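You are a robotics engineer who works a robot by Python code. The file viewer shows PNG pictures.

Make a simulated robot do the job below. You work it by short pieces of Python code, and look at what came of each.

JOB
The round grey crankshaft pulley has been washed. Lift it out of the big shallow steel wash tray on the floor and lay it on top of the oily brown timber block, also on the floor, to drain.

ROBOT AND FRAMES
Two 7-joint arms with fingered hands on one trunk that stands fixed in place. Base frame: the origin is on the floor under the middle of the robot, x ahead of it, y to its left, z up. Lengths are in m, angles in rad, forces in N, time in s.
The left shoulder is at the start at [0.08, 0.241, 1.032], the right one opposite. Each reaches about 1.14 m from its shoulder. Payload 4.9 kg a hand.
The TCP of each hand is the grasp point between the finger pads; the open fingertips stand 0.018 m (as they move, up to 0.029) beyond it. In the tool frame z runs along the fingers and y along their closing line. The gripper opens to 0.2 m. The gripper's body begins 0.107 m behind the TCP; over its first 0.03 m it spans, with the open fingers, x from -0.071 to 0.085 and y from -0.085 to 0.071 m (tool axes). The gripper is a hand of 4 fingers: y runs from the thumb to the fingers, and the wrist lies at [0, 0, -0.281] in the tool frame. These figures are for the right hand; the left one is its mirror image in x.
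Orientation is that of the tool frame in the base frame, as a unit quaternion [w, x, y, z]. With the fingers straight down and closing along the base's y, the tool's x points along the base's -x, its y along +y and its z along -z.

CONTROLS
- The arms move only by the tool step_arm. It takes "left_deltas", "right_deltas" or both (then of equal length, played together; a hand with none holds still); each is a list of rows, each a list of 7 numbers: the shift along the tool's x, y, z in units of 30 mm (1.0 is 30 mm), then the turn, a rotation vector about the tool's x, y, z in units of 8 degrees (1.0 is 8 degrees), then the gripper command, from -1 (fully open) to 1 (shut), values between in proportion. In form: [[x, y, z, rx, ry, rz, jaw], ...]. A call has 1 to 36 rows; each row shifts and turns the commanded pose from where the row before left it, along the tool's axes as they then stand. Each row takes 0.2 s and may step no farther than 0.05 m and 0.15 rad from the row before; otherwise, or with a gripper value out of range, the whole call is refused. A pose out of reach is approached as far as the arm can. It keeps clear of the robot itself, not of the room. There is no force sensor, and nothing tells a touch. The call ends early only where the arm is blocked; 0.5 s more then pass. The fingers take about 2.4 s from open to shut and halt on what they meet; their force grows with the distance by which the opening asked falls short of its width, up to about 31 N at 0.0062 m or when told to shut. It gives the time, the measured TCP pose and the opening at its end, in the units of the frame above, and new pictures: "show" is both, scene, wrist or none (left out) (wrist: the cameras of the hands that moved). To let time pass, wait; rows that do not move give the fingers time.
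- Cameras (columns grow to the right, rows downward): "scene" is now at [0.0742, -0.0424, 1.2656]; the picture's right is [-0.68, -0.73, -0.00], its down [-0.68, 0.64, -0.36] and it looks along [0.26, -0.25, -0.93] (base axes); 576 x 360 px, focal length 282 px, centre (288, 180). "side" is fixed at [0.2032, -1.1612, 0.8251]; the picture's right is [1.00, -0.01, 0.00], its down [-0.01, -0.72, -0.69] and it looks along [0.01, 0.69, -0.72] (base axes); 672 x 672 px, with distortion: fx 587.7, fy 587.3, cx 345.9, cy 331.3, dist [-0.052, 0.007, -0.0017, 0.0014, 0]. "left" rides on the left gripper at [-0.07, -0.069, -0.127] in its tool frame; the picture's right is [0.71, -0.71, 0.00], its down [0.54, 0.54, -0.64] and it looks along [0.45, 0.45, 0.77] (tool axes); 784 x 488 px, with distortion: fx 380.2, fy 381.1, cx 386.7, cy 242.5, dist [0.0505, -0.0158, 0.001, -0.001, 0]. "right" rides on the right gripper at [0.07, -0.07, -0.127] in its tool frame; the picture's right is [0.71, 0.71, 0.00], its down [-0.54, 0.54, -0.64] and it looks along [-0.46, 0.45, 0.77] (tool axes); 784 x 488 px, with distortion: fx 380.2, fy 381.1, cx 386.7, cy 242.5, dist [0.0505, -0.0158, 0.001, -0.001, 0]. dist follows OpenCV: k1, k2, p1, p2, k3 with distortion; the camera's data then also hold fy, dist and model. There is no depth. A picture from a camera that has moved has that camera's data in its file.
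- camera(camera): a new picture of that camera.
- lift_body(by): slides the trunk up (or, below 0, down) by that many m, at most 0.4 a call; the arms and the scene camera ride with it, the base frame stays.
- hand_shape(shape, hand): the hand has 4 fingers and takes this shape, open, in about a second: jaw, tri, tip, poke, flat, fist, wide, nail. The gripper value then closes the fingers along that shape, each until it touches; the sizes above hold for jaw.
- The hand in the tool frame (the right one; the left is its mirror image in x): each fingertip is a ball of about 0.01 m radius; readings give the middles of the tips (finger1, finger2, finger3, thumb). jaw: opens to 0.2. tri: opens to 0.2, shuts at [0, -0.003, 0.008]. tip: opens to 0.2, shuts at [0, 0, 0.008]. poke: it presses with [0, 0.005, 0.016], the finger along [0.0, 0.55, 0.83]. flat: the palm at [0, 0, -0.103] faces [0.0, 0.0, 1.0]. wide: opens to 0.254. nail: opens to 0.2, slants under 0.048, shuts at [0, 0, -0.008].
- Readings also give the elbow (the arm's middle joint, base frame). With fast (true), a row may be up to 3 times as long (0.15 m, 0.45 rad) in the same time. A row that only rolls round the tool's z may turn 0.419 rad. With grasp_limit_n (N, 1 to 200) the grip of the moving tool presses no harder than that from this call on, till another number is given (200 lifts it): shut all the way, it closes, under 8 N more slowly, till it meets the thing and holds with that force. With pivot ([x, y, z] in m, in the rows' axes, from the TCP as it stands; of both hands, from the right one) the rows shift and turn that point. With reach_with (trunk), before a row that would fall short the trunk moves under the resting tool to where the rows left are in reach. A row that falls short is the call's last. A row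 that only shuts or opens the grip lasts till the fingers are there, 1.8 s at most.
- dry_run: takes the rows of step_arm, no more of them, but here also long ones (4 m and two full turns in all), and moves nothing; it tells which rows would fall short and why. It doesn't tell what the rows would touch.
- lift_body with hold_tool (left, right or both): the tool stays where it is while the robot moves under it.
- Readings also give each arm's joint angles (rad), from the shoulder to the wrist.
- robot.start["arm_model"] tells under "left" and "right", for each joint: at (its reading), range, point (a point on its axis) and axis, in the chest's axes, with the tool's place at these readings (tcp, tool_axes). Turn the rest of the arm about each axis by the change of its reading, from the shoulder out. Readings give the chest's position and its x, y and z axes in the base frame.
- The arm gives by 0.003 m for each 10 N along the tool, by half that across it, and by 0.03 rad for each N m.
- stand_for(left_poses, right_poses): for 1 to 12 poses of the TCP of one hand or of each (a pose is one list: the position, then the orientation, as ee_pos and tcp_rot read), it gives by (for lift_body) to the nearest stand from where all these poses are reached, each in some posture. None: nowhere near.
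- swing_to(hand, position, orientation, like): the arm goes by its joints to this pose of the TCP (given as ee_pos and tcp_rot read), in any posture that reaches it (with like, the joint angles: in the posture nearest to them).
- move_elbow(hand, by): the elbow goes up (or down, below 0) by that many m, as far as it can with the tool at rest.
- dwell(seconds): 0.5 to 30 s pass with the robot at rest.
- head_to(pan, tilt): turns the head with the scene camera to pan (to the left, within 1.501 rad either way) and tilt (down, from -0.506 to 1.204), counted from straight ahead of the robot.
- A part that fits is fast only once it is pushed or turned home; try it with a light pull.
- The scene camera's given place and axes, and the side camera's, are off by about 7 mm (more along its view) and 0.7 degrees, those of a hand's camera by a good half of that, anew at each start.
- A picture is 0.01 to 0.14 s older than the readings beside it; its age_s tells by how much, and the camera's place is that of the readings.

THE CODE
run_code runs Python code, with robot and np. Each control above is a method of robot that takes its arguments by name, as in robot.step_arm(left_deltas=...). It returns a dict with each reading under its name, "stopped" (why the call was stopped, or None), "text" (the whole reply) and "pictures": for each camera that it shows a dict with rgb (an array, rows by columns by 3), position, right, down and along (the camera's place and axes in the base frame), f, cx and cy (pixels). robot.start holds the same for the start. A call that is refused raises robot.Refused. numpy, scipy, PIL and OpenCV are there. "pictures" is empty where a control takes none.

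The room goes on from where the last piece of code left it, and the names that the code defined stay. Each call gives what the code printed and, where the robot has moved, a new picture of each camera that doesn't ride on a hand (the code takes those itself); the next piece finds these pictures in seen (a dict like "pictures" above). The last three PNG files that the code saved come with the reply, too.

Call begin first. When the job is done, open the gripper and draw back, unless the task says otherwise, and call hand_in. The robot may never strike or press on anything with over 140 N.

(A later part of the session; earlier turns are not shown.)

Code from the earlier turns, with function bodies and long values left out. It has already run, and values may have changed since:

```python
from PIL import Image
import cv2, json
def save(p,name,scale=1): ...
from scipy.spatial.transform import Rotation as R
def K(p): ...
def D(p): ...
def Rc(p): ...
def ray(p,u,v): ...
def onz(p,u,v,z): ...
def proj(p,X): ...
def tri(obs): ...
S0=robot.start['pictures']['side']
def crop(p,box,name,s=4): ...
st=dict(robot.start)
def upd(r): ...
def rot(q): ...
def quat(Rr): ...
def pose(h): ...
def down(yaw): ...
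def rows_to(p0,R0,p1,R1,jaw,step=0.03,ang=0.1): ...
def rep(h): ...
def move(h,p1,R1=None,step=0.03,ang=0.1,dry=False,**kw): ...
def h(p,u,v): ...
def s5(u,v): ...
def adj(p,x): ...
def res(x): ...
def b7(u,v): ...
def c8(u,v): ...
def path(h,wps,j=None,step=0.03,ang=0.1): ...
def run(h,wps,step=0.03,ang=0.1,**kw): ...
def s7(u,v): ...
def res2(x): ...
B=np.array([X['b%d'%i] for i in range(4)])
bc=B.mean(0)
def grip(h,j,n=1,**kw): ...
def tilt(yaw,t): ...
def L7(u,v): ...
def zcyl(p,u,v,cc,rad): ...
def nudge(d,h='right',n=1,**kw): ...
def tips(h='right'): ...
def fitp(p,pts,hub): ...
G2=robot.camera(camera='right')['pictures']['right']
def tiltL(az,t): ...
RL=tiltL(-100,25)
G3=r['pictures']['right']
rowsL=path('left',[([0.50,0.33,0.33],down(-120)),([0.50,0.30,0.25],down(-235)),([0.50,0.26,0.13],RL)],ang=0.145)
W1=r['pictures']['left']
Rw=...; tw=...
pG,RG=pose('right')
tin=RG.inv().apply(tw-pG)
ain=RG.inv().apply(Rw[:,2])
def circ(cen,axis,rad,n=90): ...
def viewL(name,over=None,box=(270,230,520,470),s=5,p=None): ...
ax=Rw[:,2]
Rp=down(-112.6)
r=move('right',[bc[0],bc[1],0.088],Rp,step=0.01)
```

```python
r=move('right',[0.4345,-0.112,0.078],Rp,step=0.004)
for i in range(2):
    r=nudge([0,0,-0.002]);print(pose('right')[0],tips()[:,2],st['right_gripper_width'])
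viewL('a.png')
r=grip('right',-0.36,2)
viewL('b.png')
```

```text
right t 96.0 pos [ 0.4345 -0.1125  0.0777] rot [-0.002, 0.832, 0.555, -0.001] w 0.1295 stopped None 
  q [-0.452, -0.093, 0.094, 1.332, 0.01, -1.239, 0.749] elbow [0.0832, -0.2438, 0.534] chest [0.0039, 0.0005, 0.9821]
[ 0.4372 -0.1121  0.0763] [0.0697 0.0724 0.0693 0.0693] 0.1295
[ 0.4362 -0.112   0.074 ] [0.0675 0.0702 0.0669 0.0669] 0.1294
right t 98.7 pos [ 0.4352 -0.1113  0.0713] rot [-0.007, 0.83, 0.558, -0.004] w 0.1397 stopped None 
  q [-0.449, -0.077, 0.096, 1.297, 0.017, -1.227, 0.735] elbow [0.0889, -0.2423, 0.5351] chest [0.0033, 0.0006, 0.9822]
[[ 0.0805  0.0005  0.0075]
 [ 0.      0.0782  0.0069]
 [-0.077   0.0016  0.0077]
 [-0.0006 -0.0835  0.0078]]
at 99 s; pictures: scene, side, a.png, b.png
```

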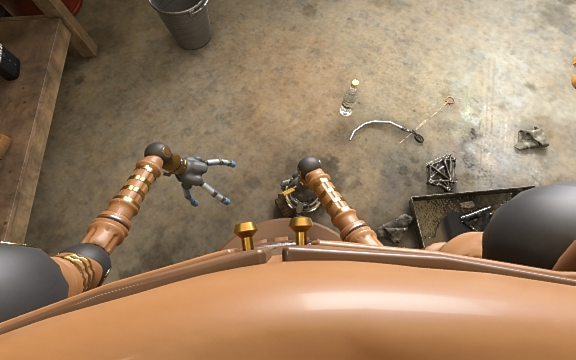

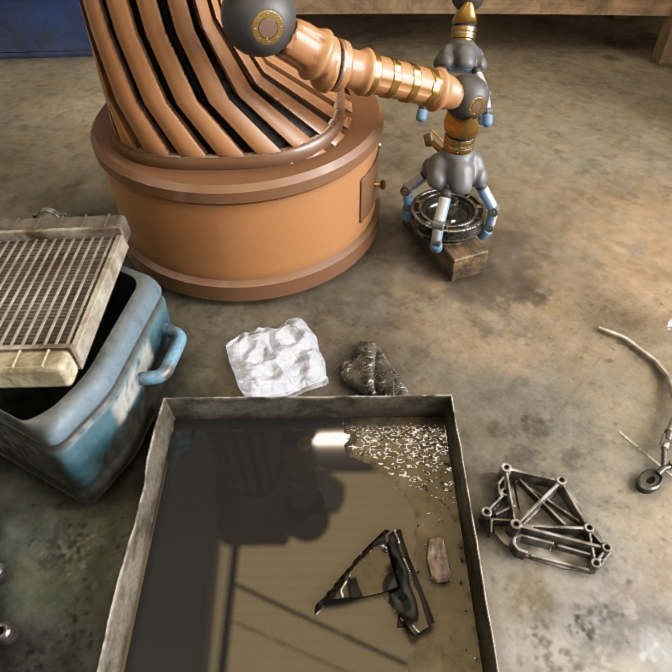

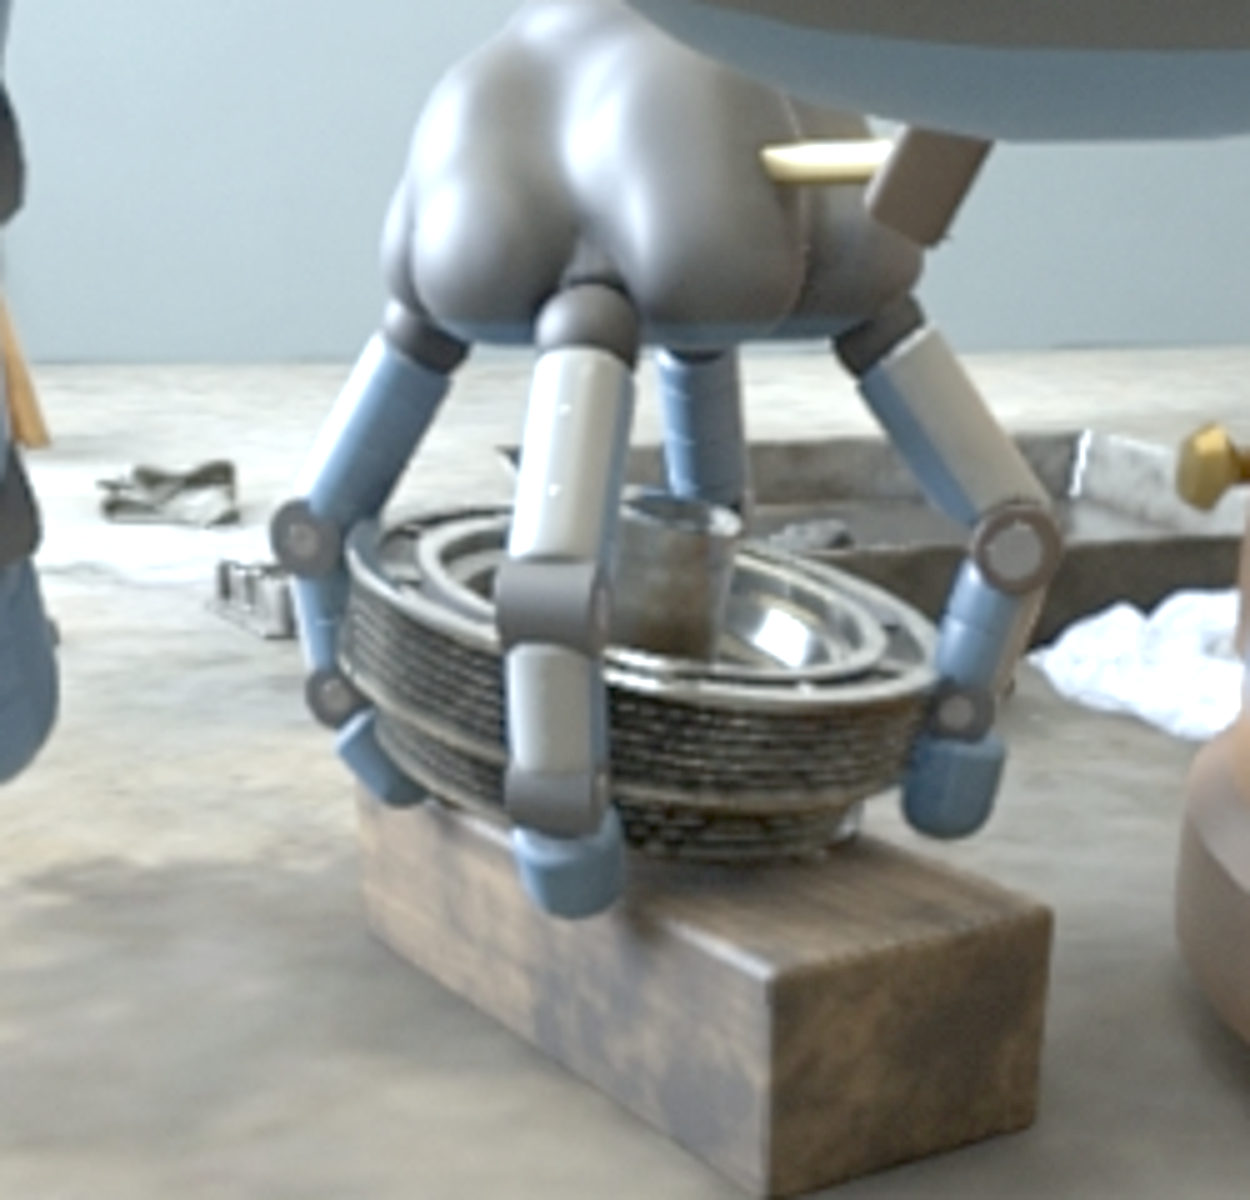

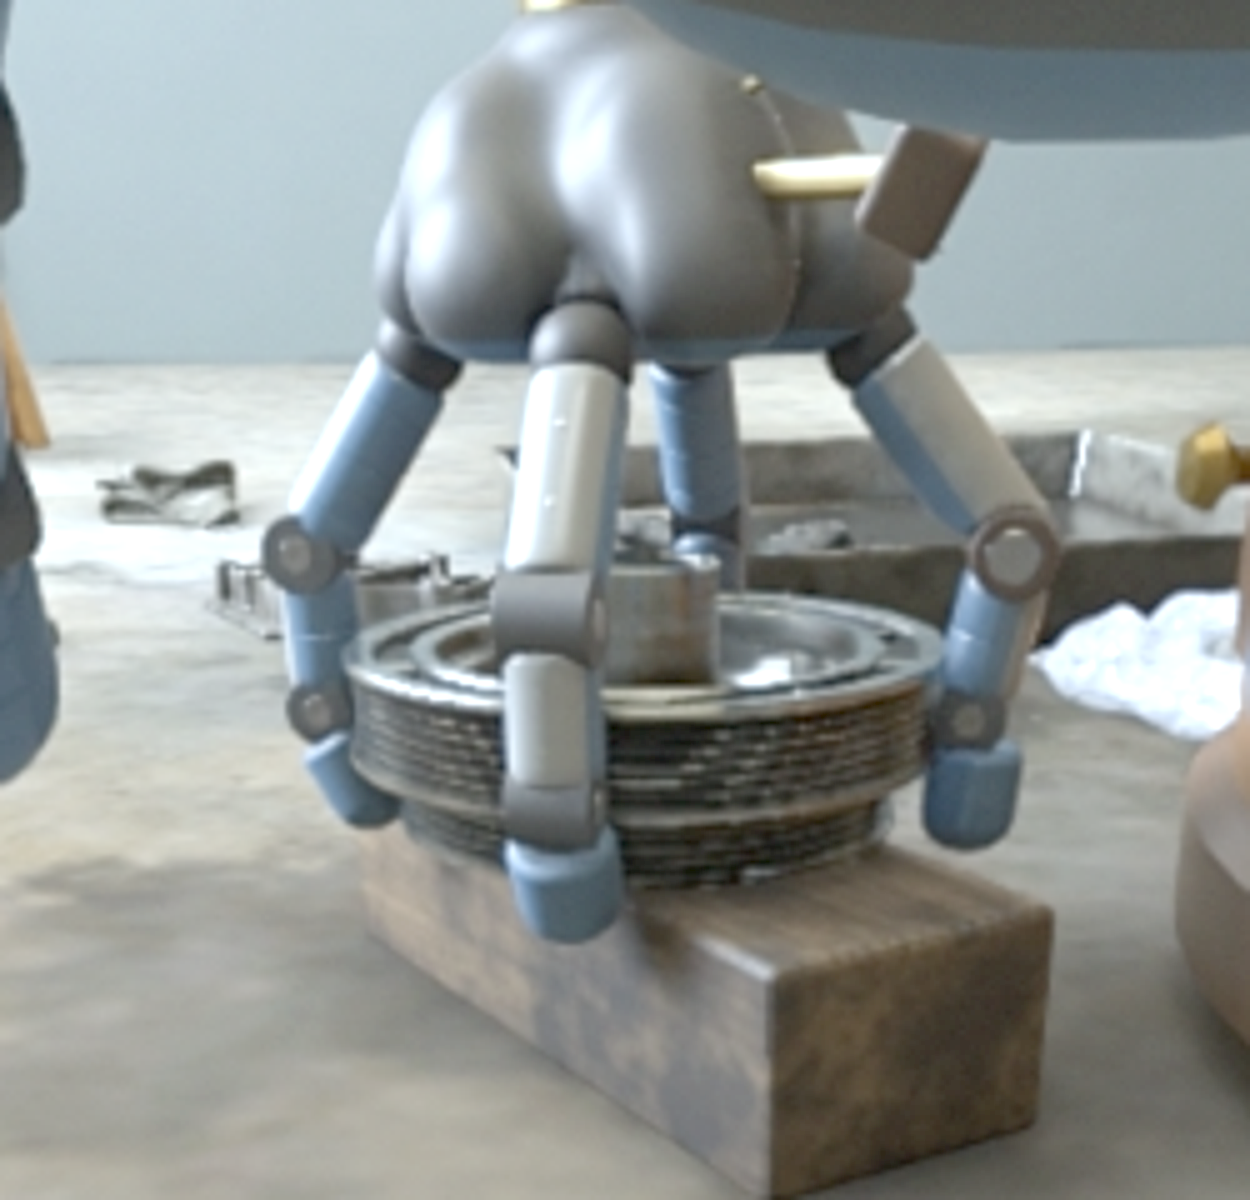

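```python
for j in(-0.44,-0.54,-0.68):
    r=grip('right',j,1)
r=grip('right',-0.86,2,show='wrist')
G4=r['pictures']['right'];save(G4,'a.png',2)
viewL('b.png')
```

```text
right t 99.8 pos [ 0.4368 -0.1109  0.0732] rot [-0.002, 0.829, 0.559, 0.0] w 0.1446 stopped None 
  q [-0.45, -0.084, 0.094, 1.309, 0.016, -1.225, 0.737] elbow [0.0861, -0.2439, 0.534] chest [0.003, 0.0008, 0.9822]
[[ 0.0838  0.0006  0.0083]
 [ 0.      0.0819  0.0072]
 [-0.0809  0.0013  0.0076]
 [-0.0003 -0.0865  0.008 ]]
right t 101.3 pos [ 0.4367 -0.1119  0.0733] rot [-0.001, 0.829, 0.559, -0.001] w 0.1548 stopped None 
  q [-0.45, -0.086, 0.094, 1.311, 0.012, -1.225, 0.737] elbow [0.0861, -0.2439, 0.534] chest [0.0029, 0.0008, 0.9821]
[[ 0.0874  0.      0.0078]
 [-0.0003  0.0868  0.0081]
 [-0.0872 -0.0005  0.0074]
 [-0.0003 -0.0865  0.008 ]]
right t 106.5 pos [ 0.4368 -0.1119  0.0735] rot [-0.001, 0.829, 0.559, -0.001] w 0.1637 stopped None 
  q [-0.45, -0.086, 0.094, 1.311, 0.012, -1.225, 0.737] elbow [0.0861, -0.2439, 0.534] chest [0.0029, 0.0008, 0.9821]
[[ 0.0924 -0.0001  0.0088]
 [-0.0005  0.0929  0.0082]
 [-0.0929 -0.0003  0.0096]
 [-0.0001 -0.0937  0.0081]]
right t 107.7 pos [ 0.4368 -0.1119  0.0735] rot [-0.001, 0.829, 0.559, -0.001] w 0.1856 stopped None 
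  q [-0.45, -0.086, 0.094, 1.311, 0.012, -1.225, 0.737] elbow [0.0861, -0.2439, 0.534] chest [0.0029, 0.0008, 0.9821]
[[ 0.103   0.0004  0.0083]
 [ 0.0001  0.1019  0.0076]
 [-0.1015  0.      0.0072]
 [-0.0001 -0.1034  0.0075]]
at 108 s; pictures: scene, side, a.png, b.png
```

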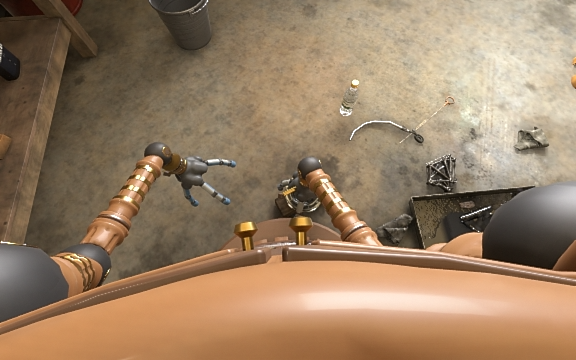

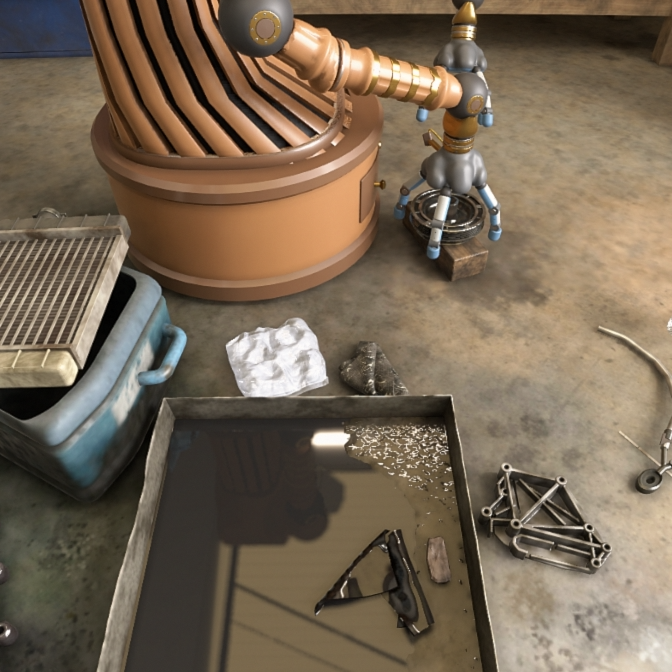

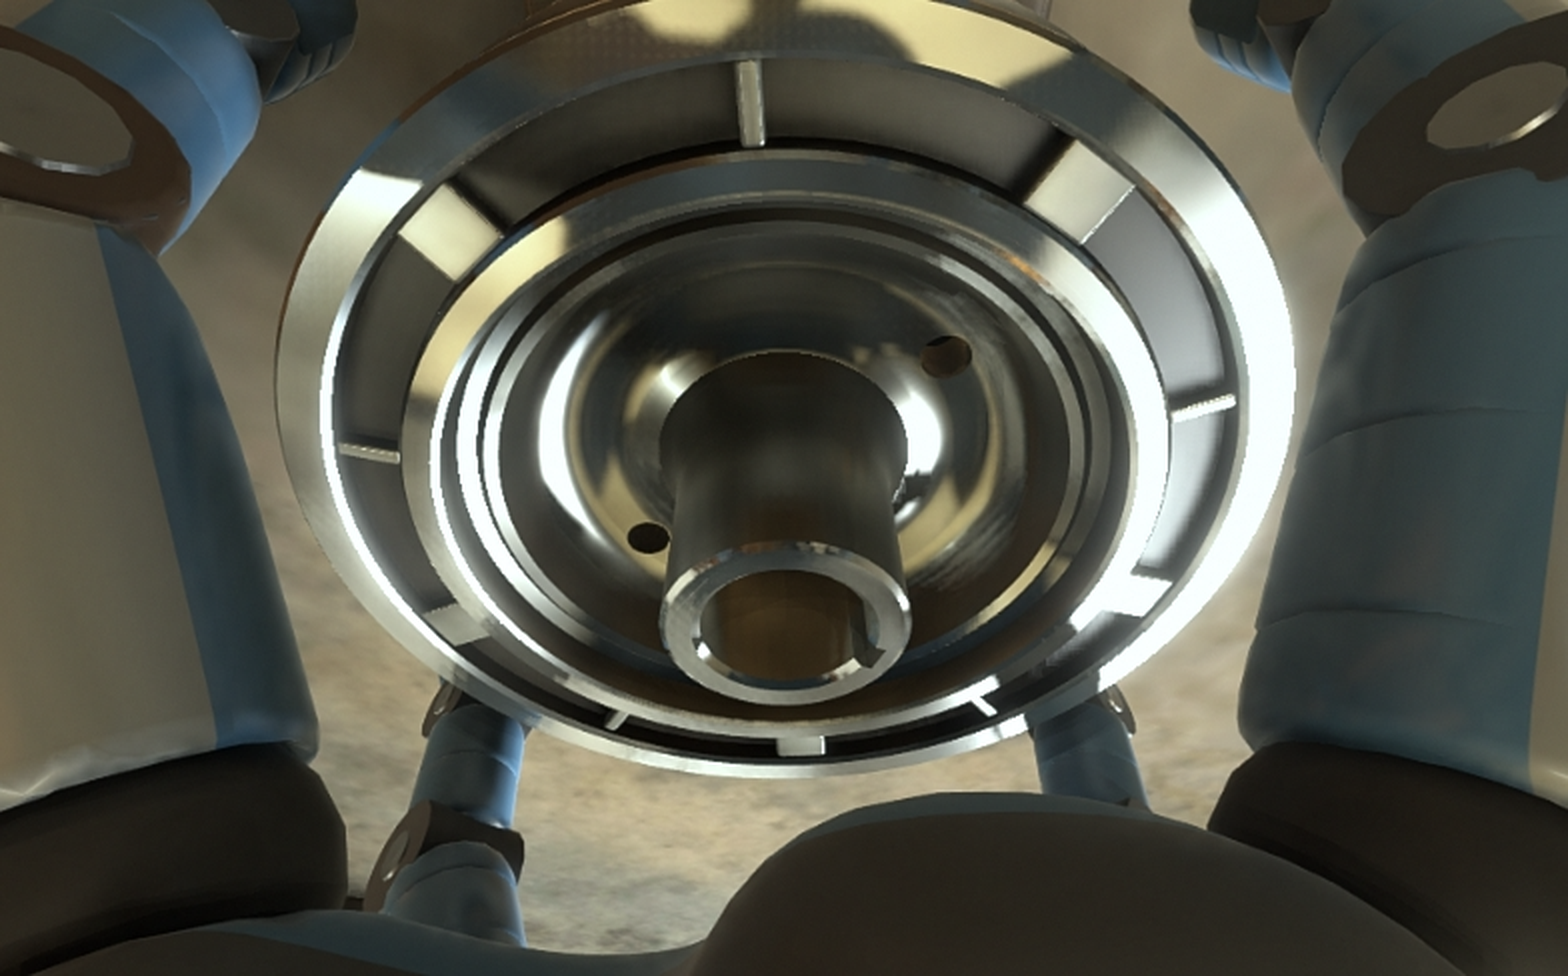

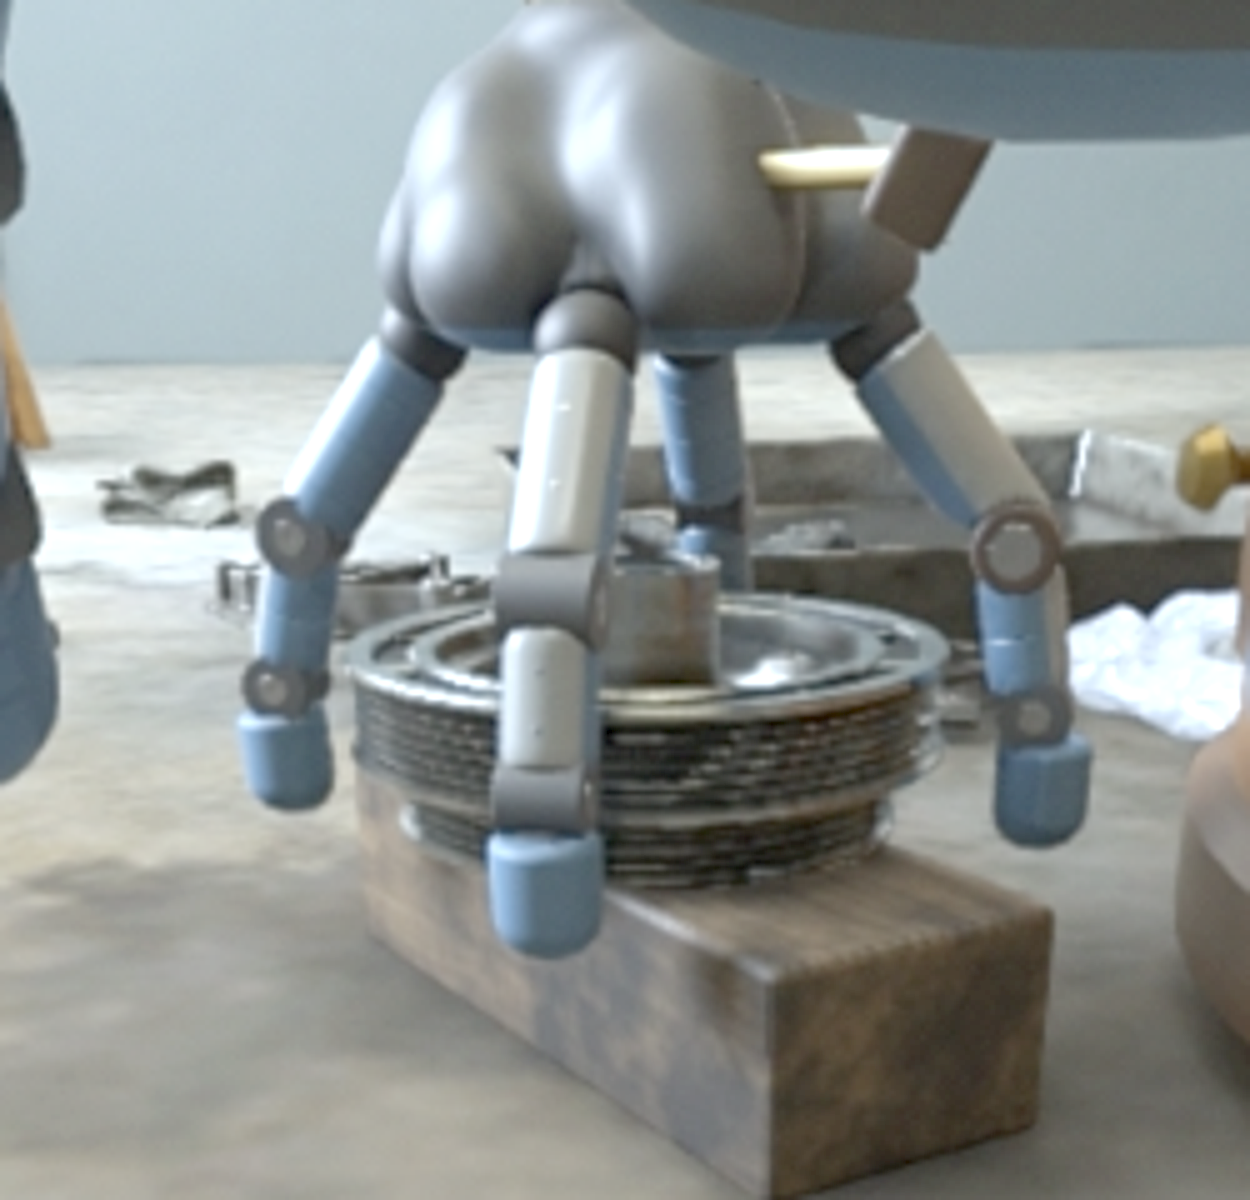

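```python
tw,Rw=fitp(G4,{0:(750,103),1:(1081,192),2:(1204,408),3:(1135,594),4:(985,707),5:(801,746),6:(617,720),7:(456,625),8:(370,453),9:(451,232)},(786,623))
u=(B[0]+B[1]-B[2]-B[3])[:2];u/=np.linalg.norm(u);d=(tw-bc)[:2];print('offset along, across',d@u,u[0]*d[1]-u[1]*d[0])
r=nudge([0.001,0,0.09],n=9);rep('right')
r=move('right',[0.52,-0.24,0.33],step=0.025)
grip('right',-1,1)
upd(robot.dwell(seconds=3))
viewL('a.png')
r=move('left',[0.52,0.32,0.33],down(-235),step=0.025)
sd=robot.camera(camera='side')['pictures']['side']
a=cv2.addWeighted(sd['rgb'],0.5,S0['rgb'],0.5,0);Image.fromarray(a).resize((1344,1344),Image.LANCZOS).save('b.png')
crop(sd,(380,160,520,300),'c.png',6)
```

```text
code22:10: RuntimeWarning: invalid value encountered in arccos
  print('centre',tw,'axis',Rw[:,2],'tilt',np.degrees(np.arccos(Rw[2,2])).round(1),'rms',np.sqrt((e**2).mean()).round(2))
centre [ 0.437  -0.1128  0.1044] axis [0.0042 0.0037 1.    ] tilt nan rms 0.52
offset along, across -0.005592523468350156 -0.000247913446868154
right t 109.9 pos [ 0.4362 -0.1129  0.1641] rot [-0.001, 0.829, 0.559, -0.001] w 0.1856 stopped None 
  q [-0.442, -0.154, 0.082, 1.606, 0.017, -1.452, 0.744] elbow [0.0577, -0.256, 0.5357] chest [0.0028, 0.0008, 0.9821]
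right t 112.4 pos [ 0.519  -0.2421  0.3297] rot [-0.002, 0.829, 0.559, 0.0] w 0.1857 stopped None 
  q [-0.283, -0.024, 0.281, 1.88, 0.012, -1.857, 0.391] elbow [0.1106, -0.243, 0.5336] chest [0.0032, 0.0006, 0.9821]
right t 113.1 pos [ 0.5191 -0.2418  0.3295] rot [-0.001, 0.829, 0.559, -0.001] w 0.1994 stopped None 
  q [-0.283, -0.024, 0.279, 1.878, 0.01, -1.855, 0.391] elbow [0.1106, -0.243, 0.5336] chest [0.0032, 0.0006, 0.9821]
[[ 0.1103  0.0005  0.0087]
 [-0.0002  0.1098  0.0082]
 [-0.1096 -0.0001  0.0078]
 [-0.0007 -0.1105  0.0076]]
left t 118.4 pos [0.5182 0.3203 0.3285] rot [0.0, 0.886, -0.463, 0.004] w 0.2 stopped None 
  q [-1.667, -0.686, 1.251, 1.873, 0.644, -1.6, -2.002] elbow [0.1449, 0.5103, 0.6301] chest [0.0025, 0.0008, 0.9822]
at 118 s; pictures: scene, side, a.png, b.png, c.png
```

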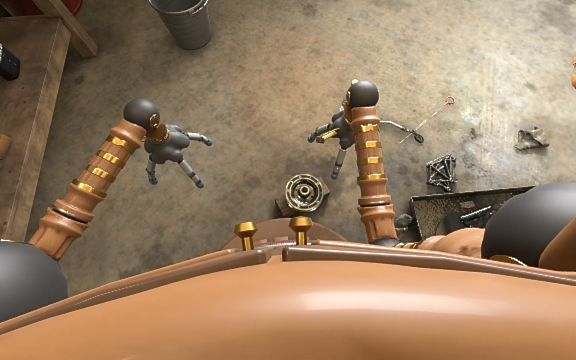

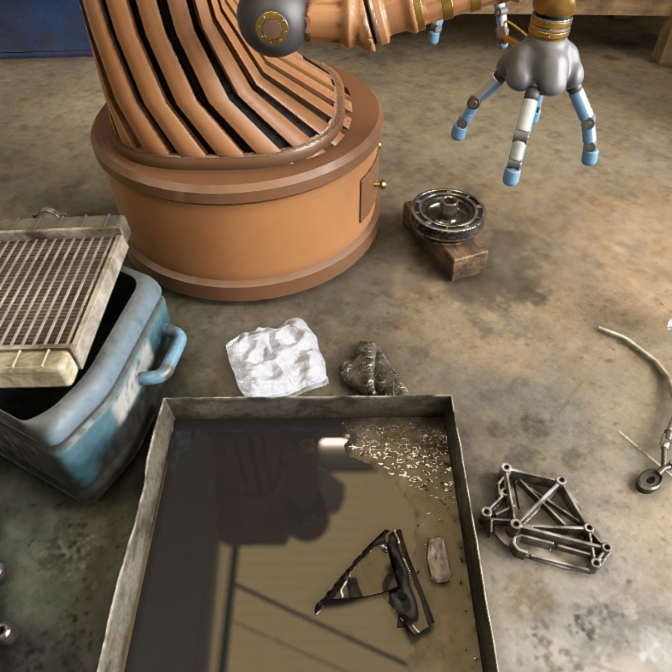

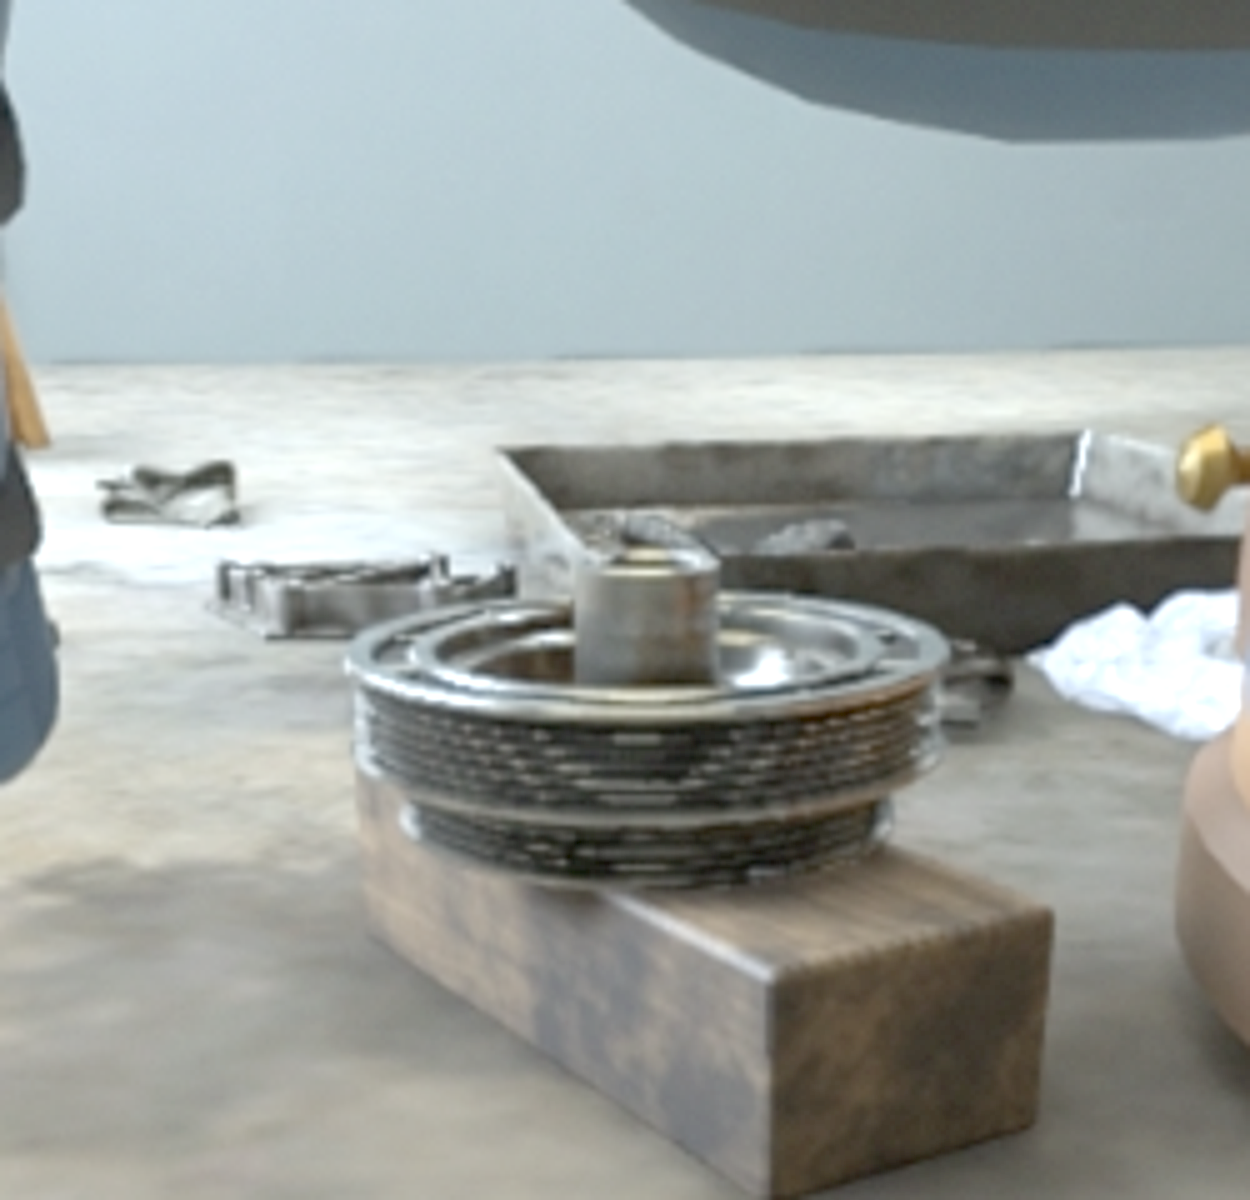

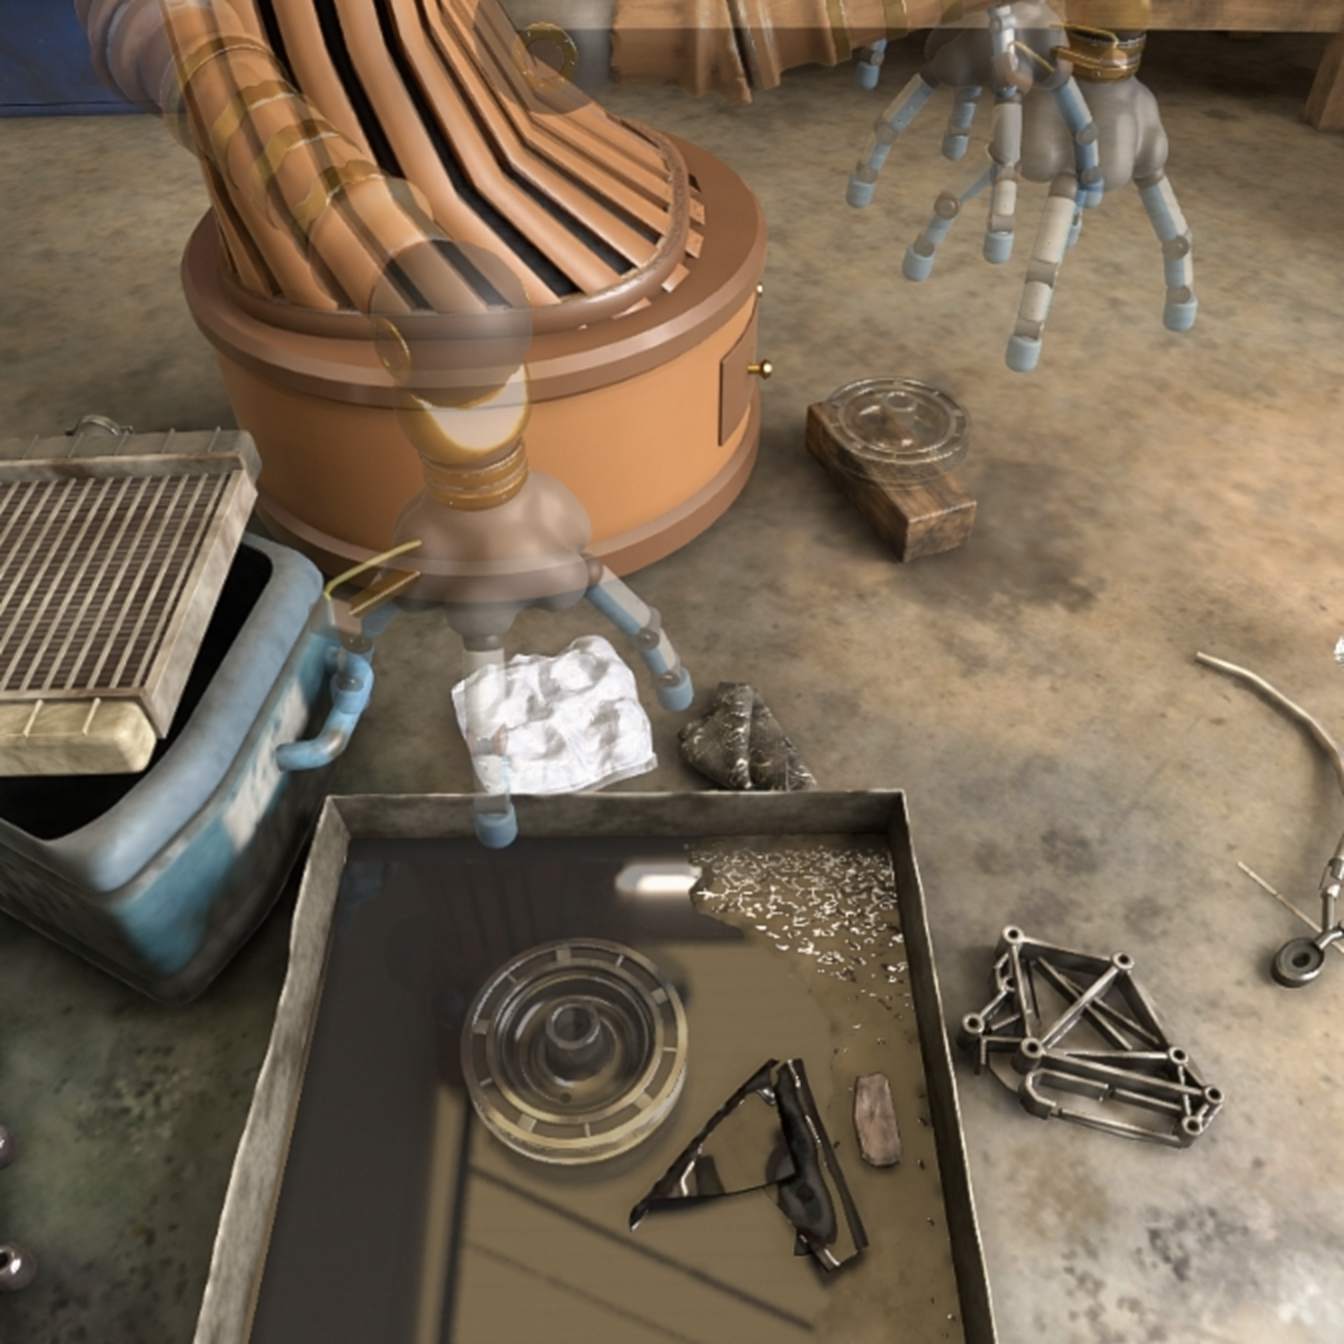

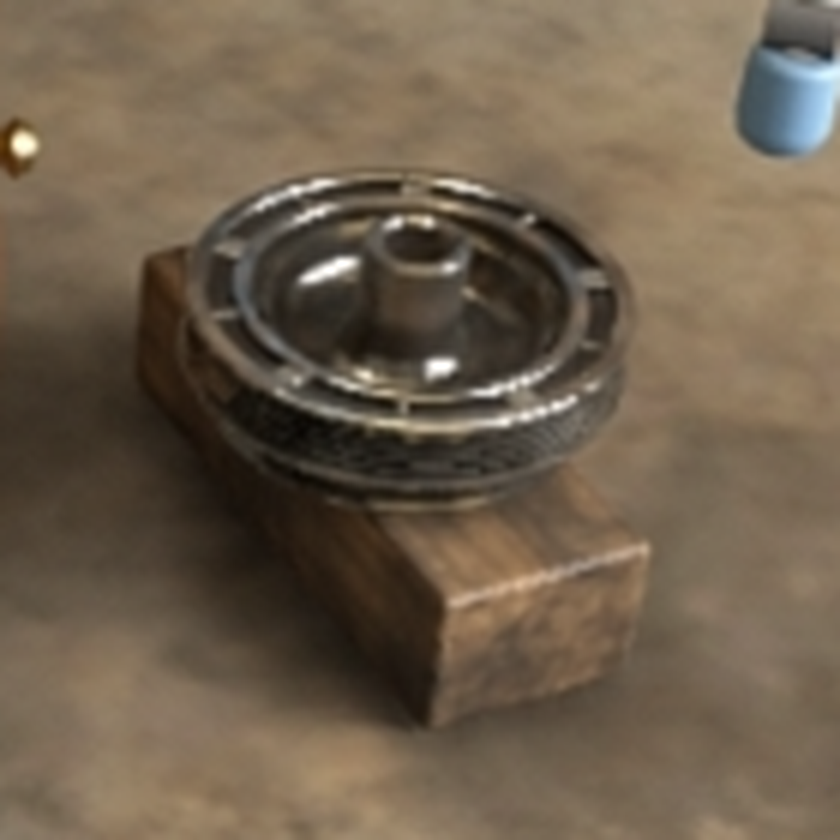

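Request:
hand_in()

```text
Handed in.
```

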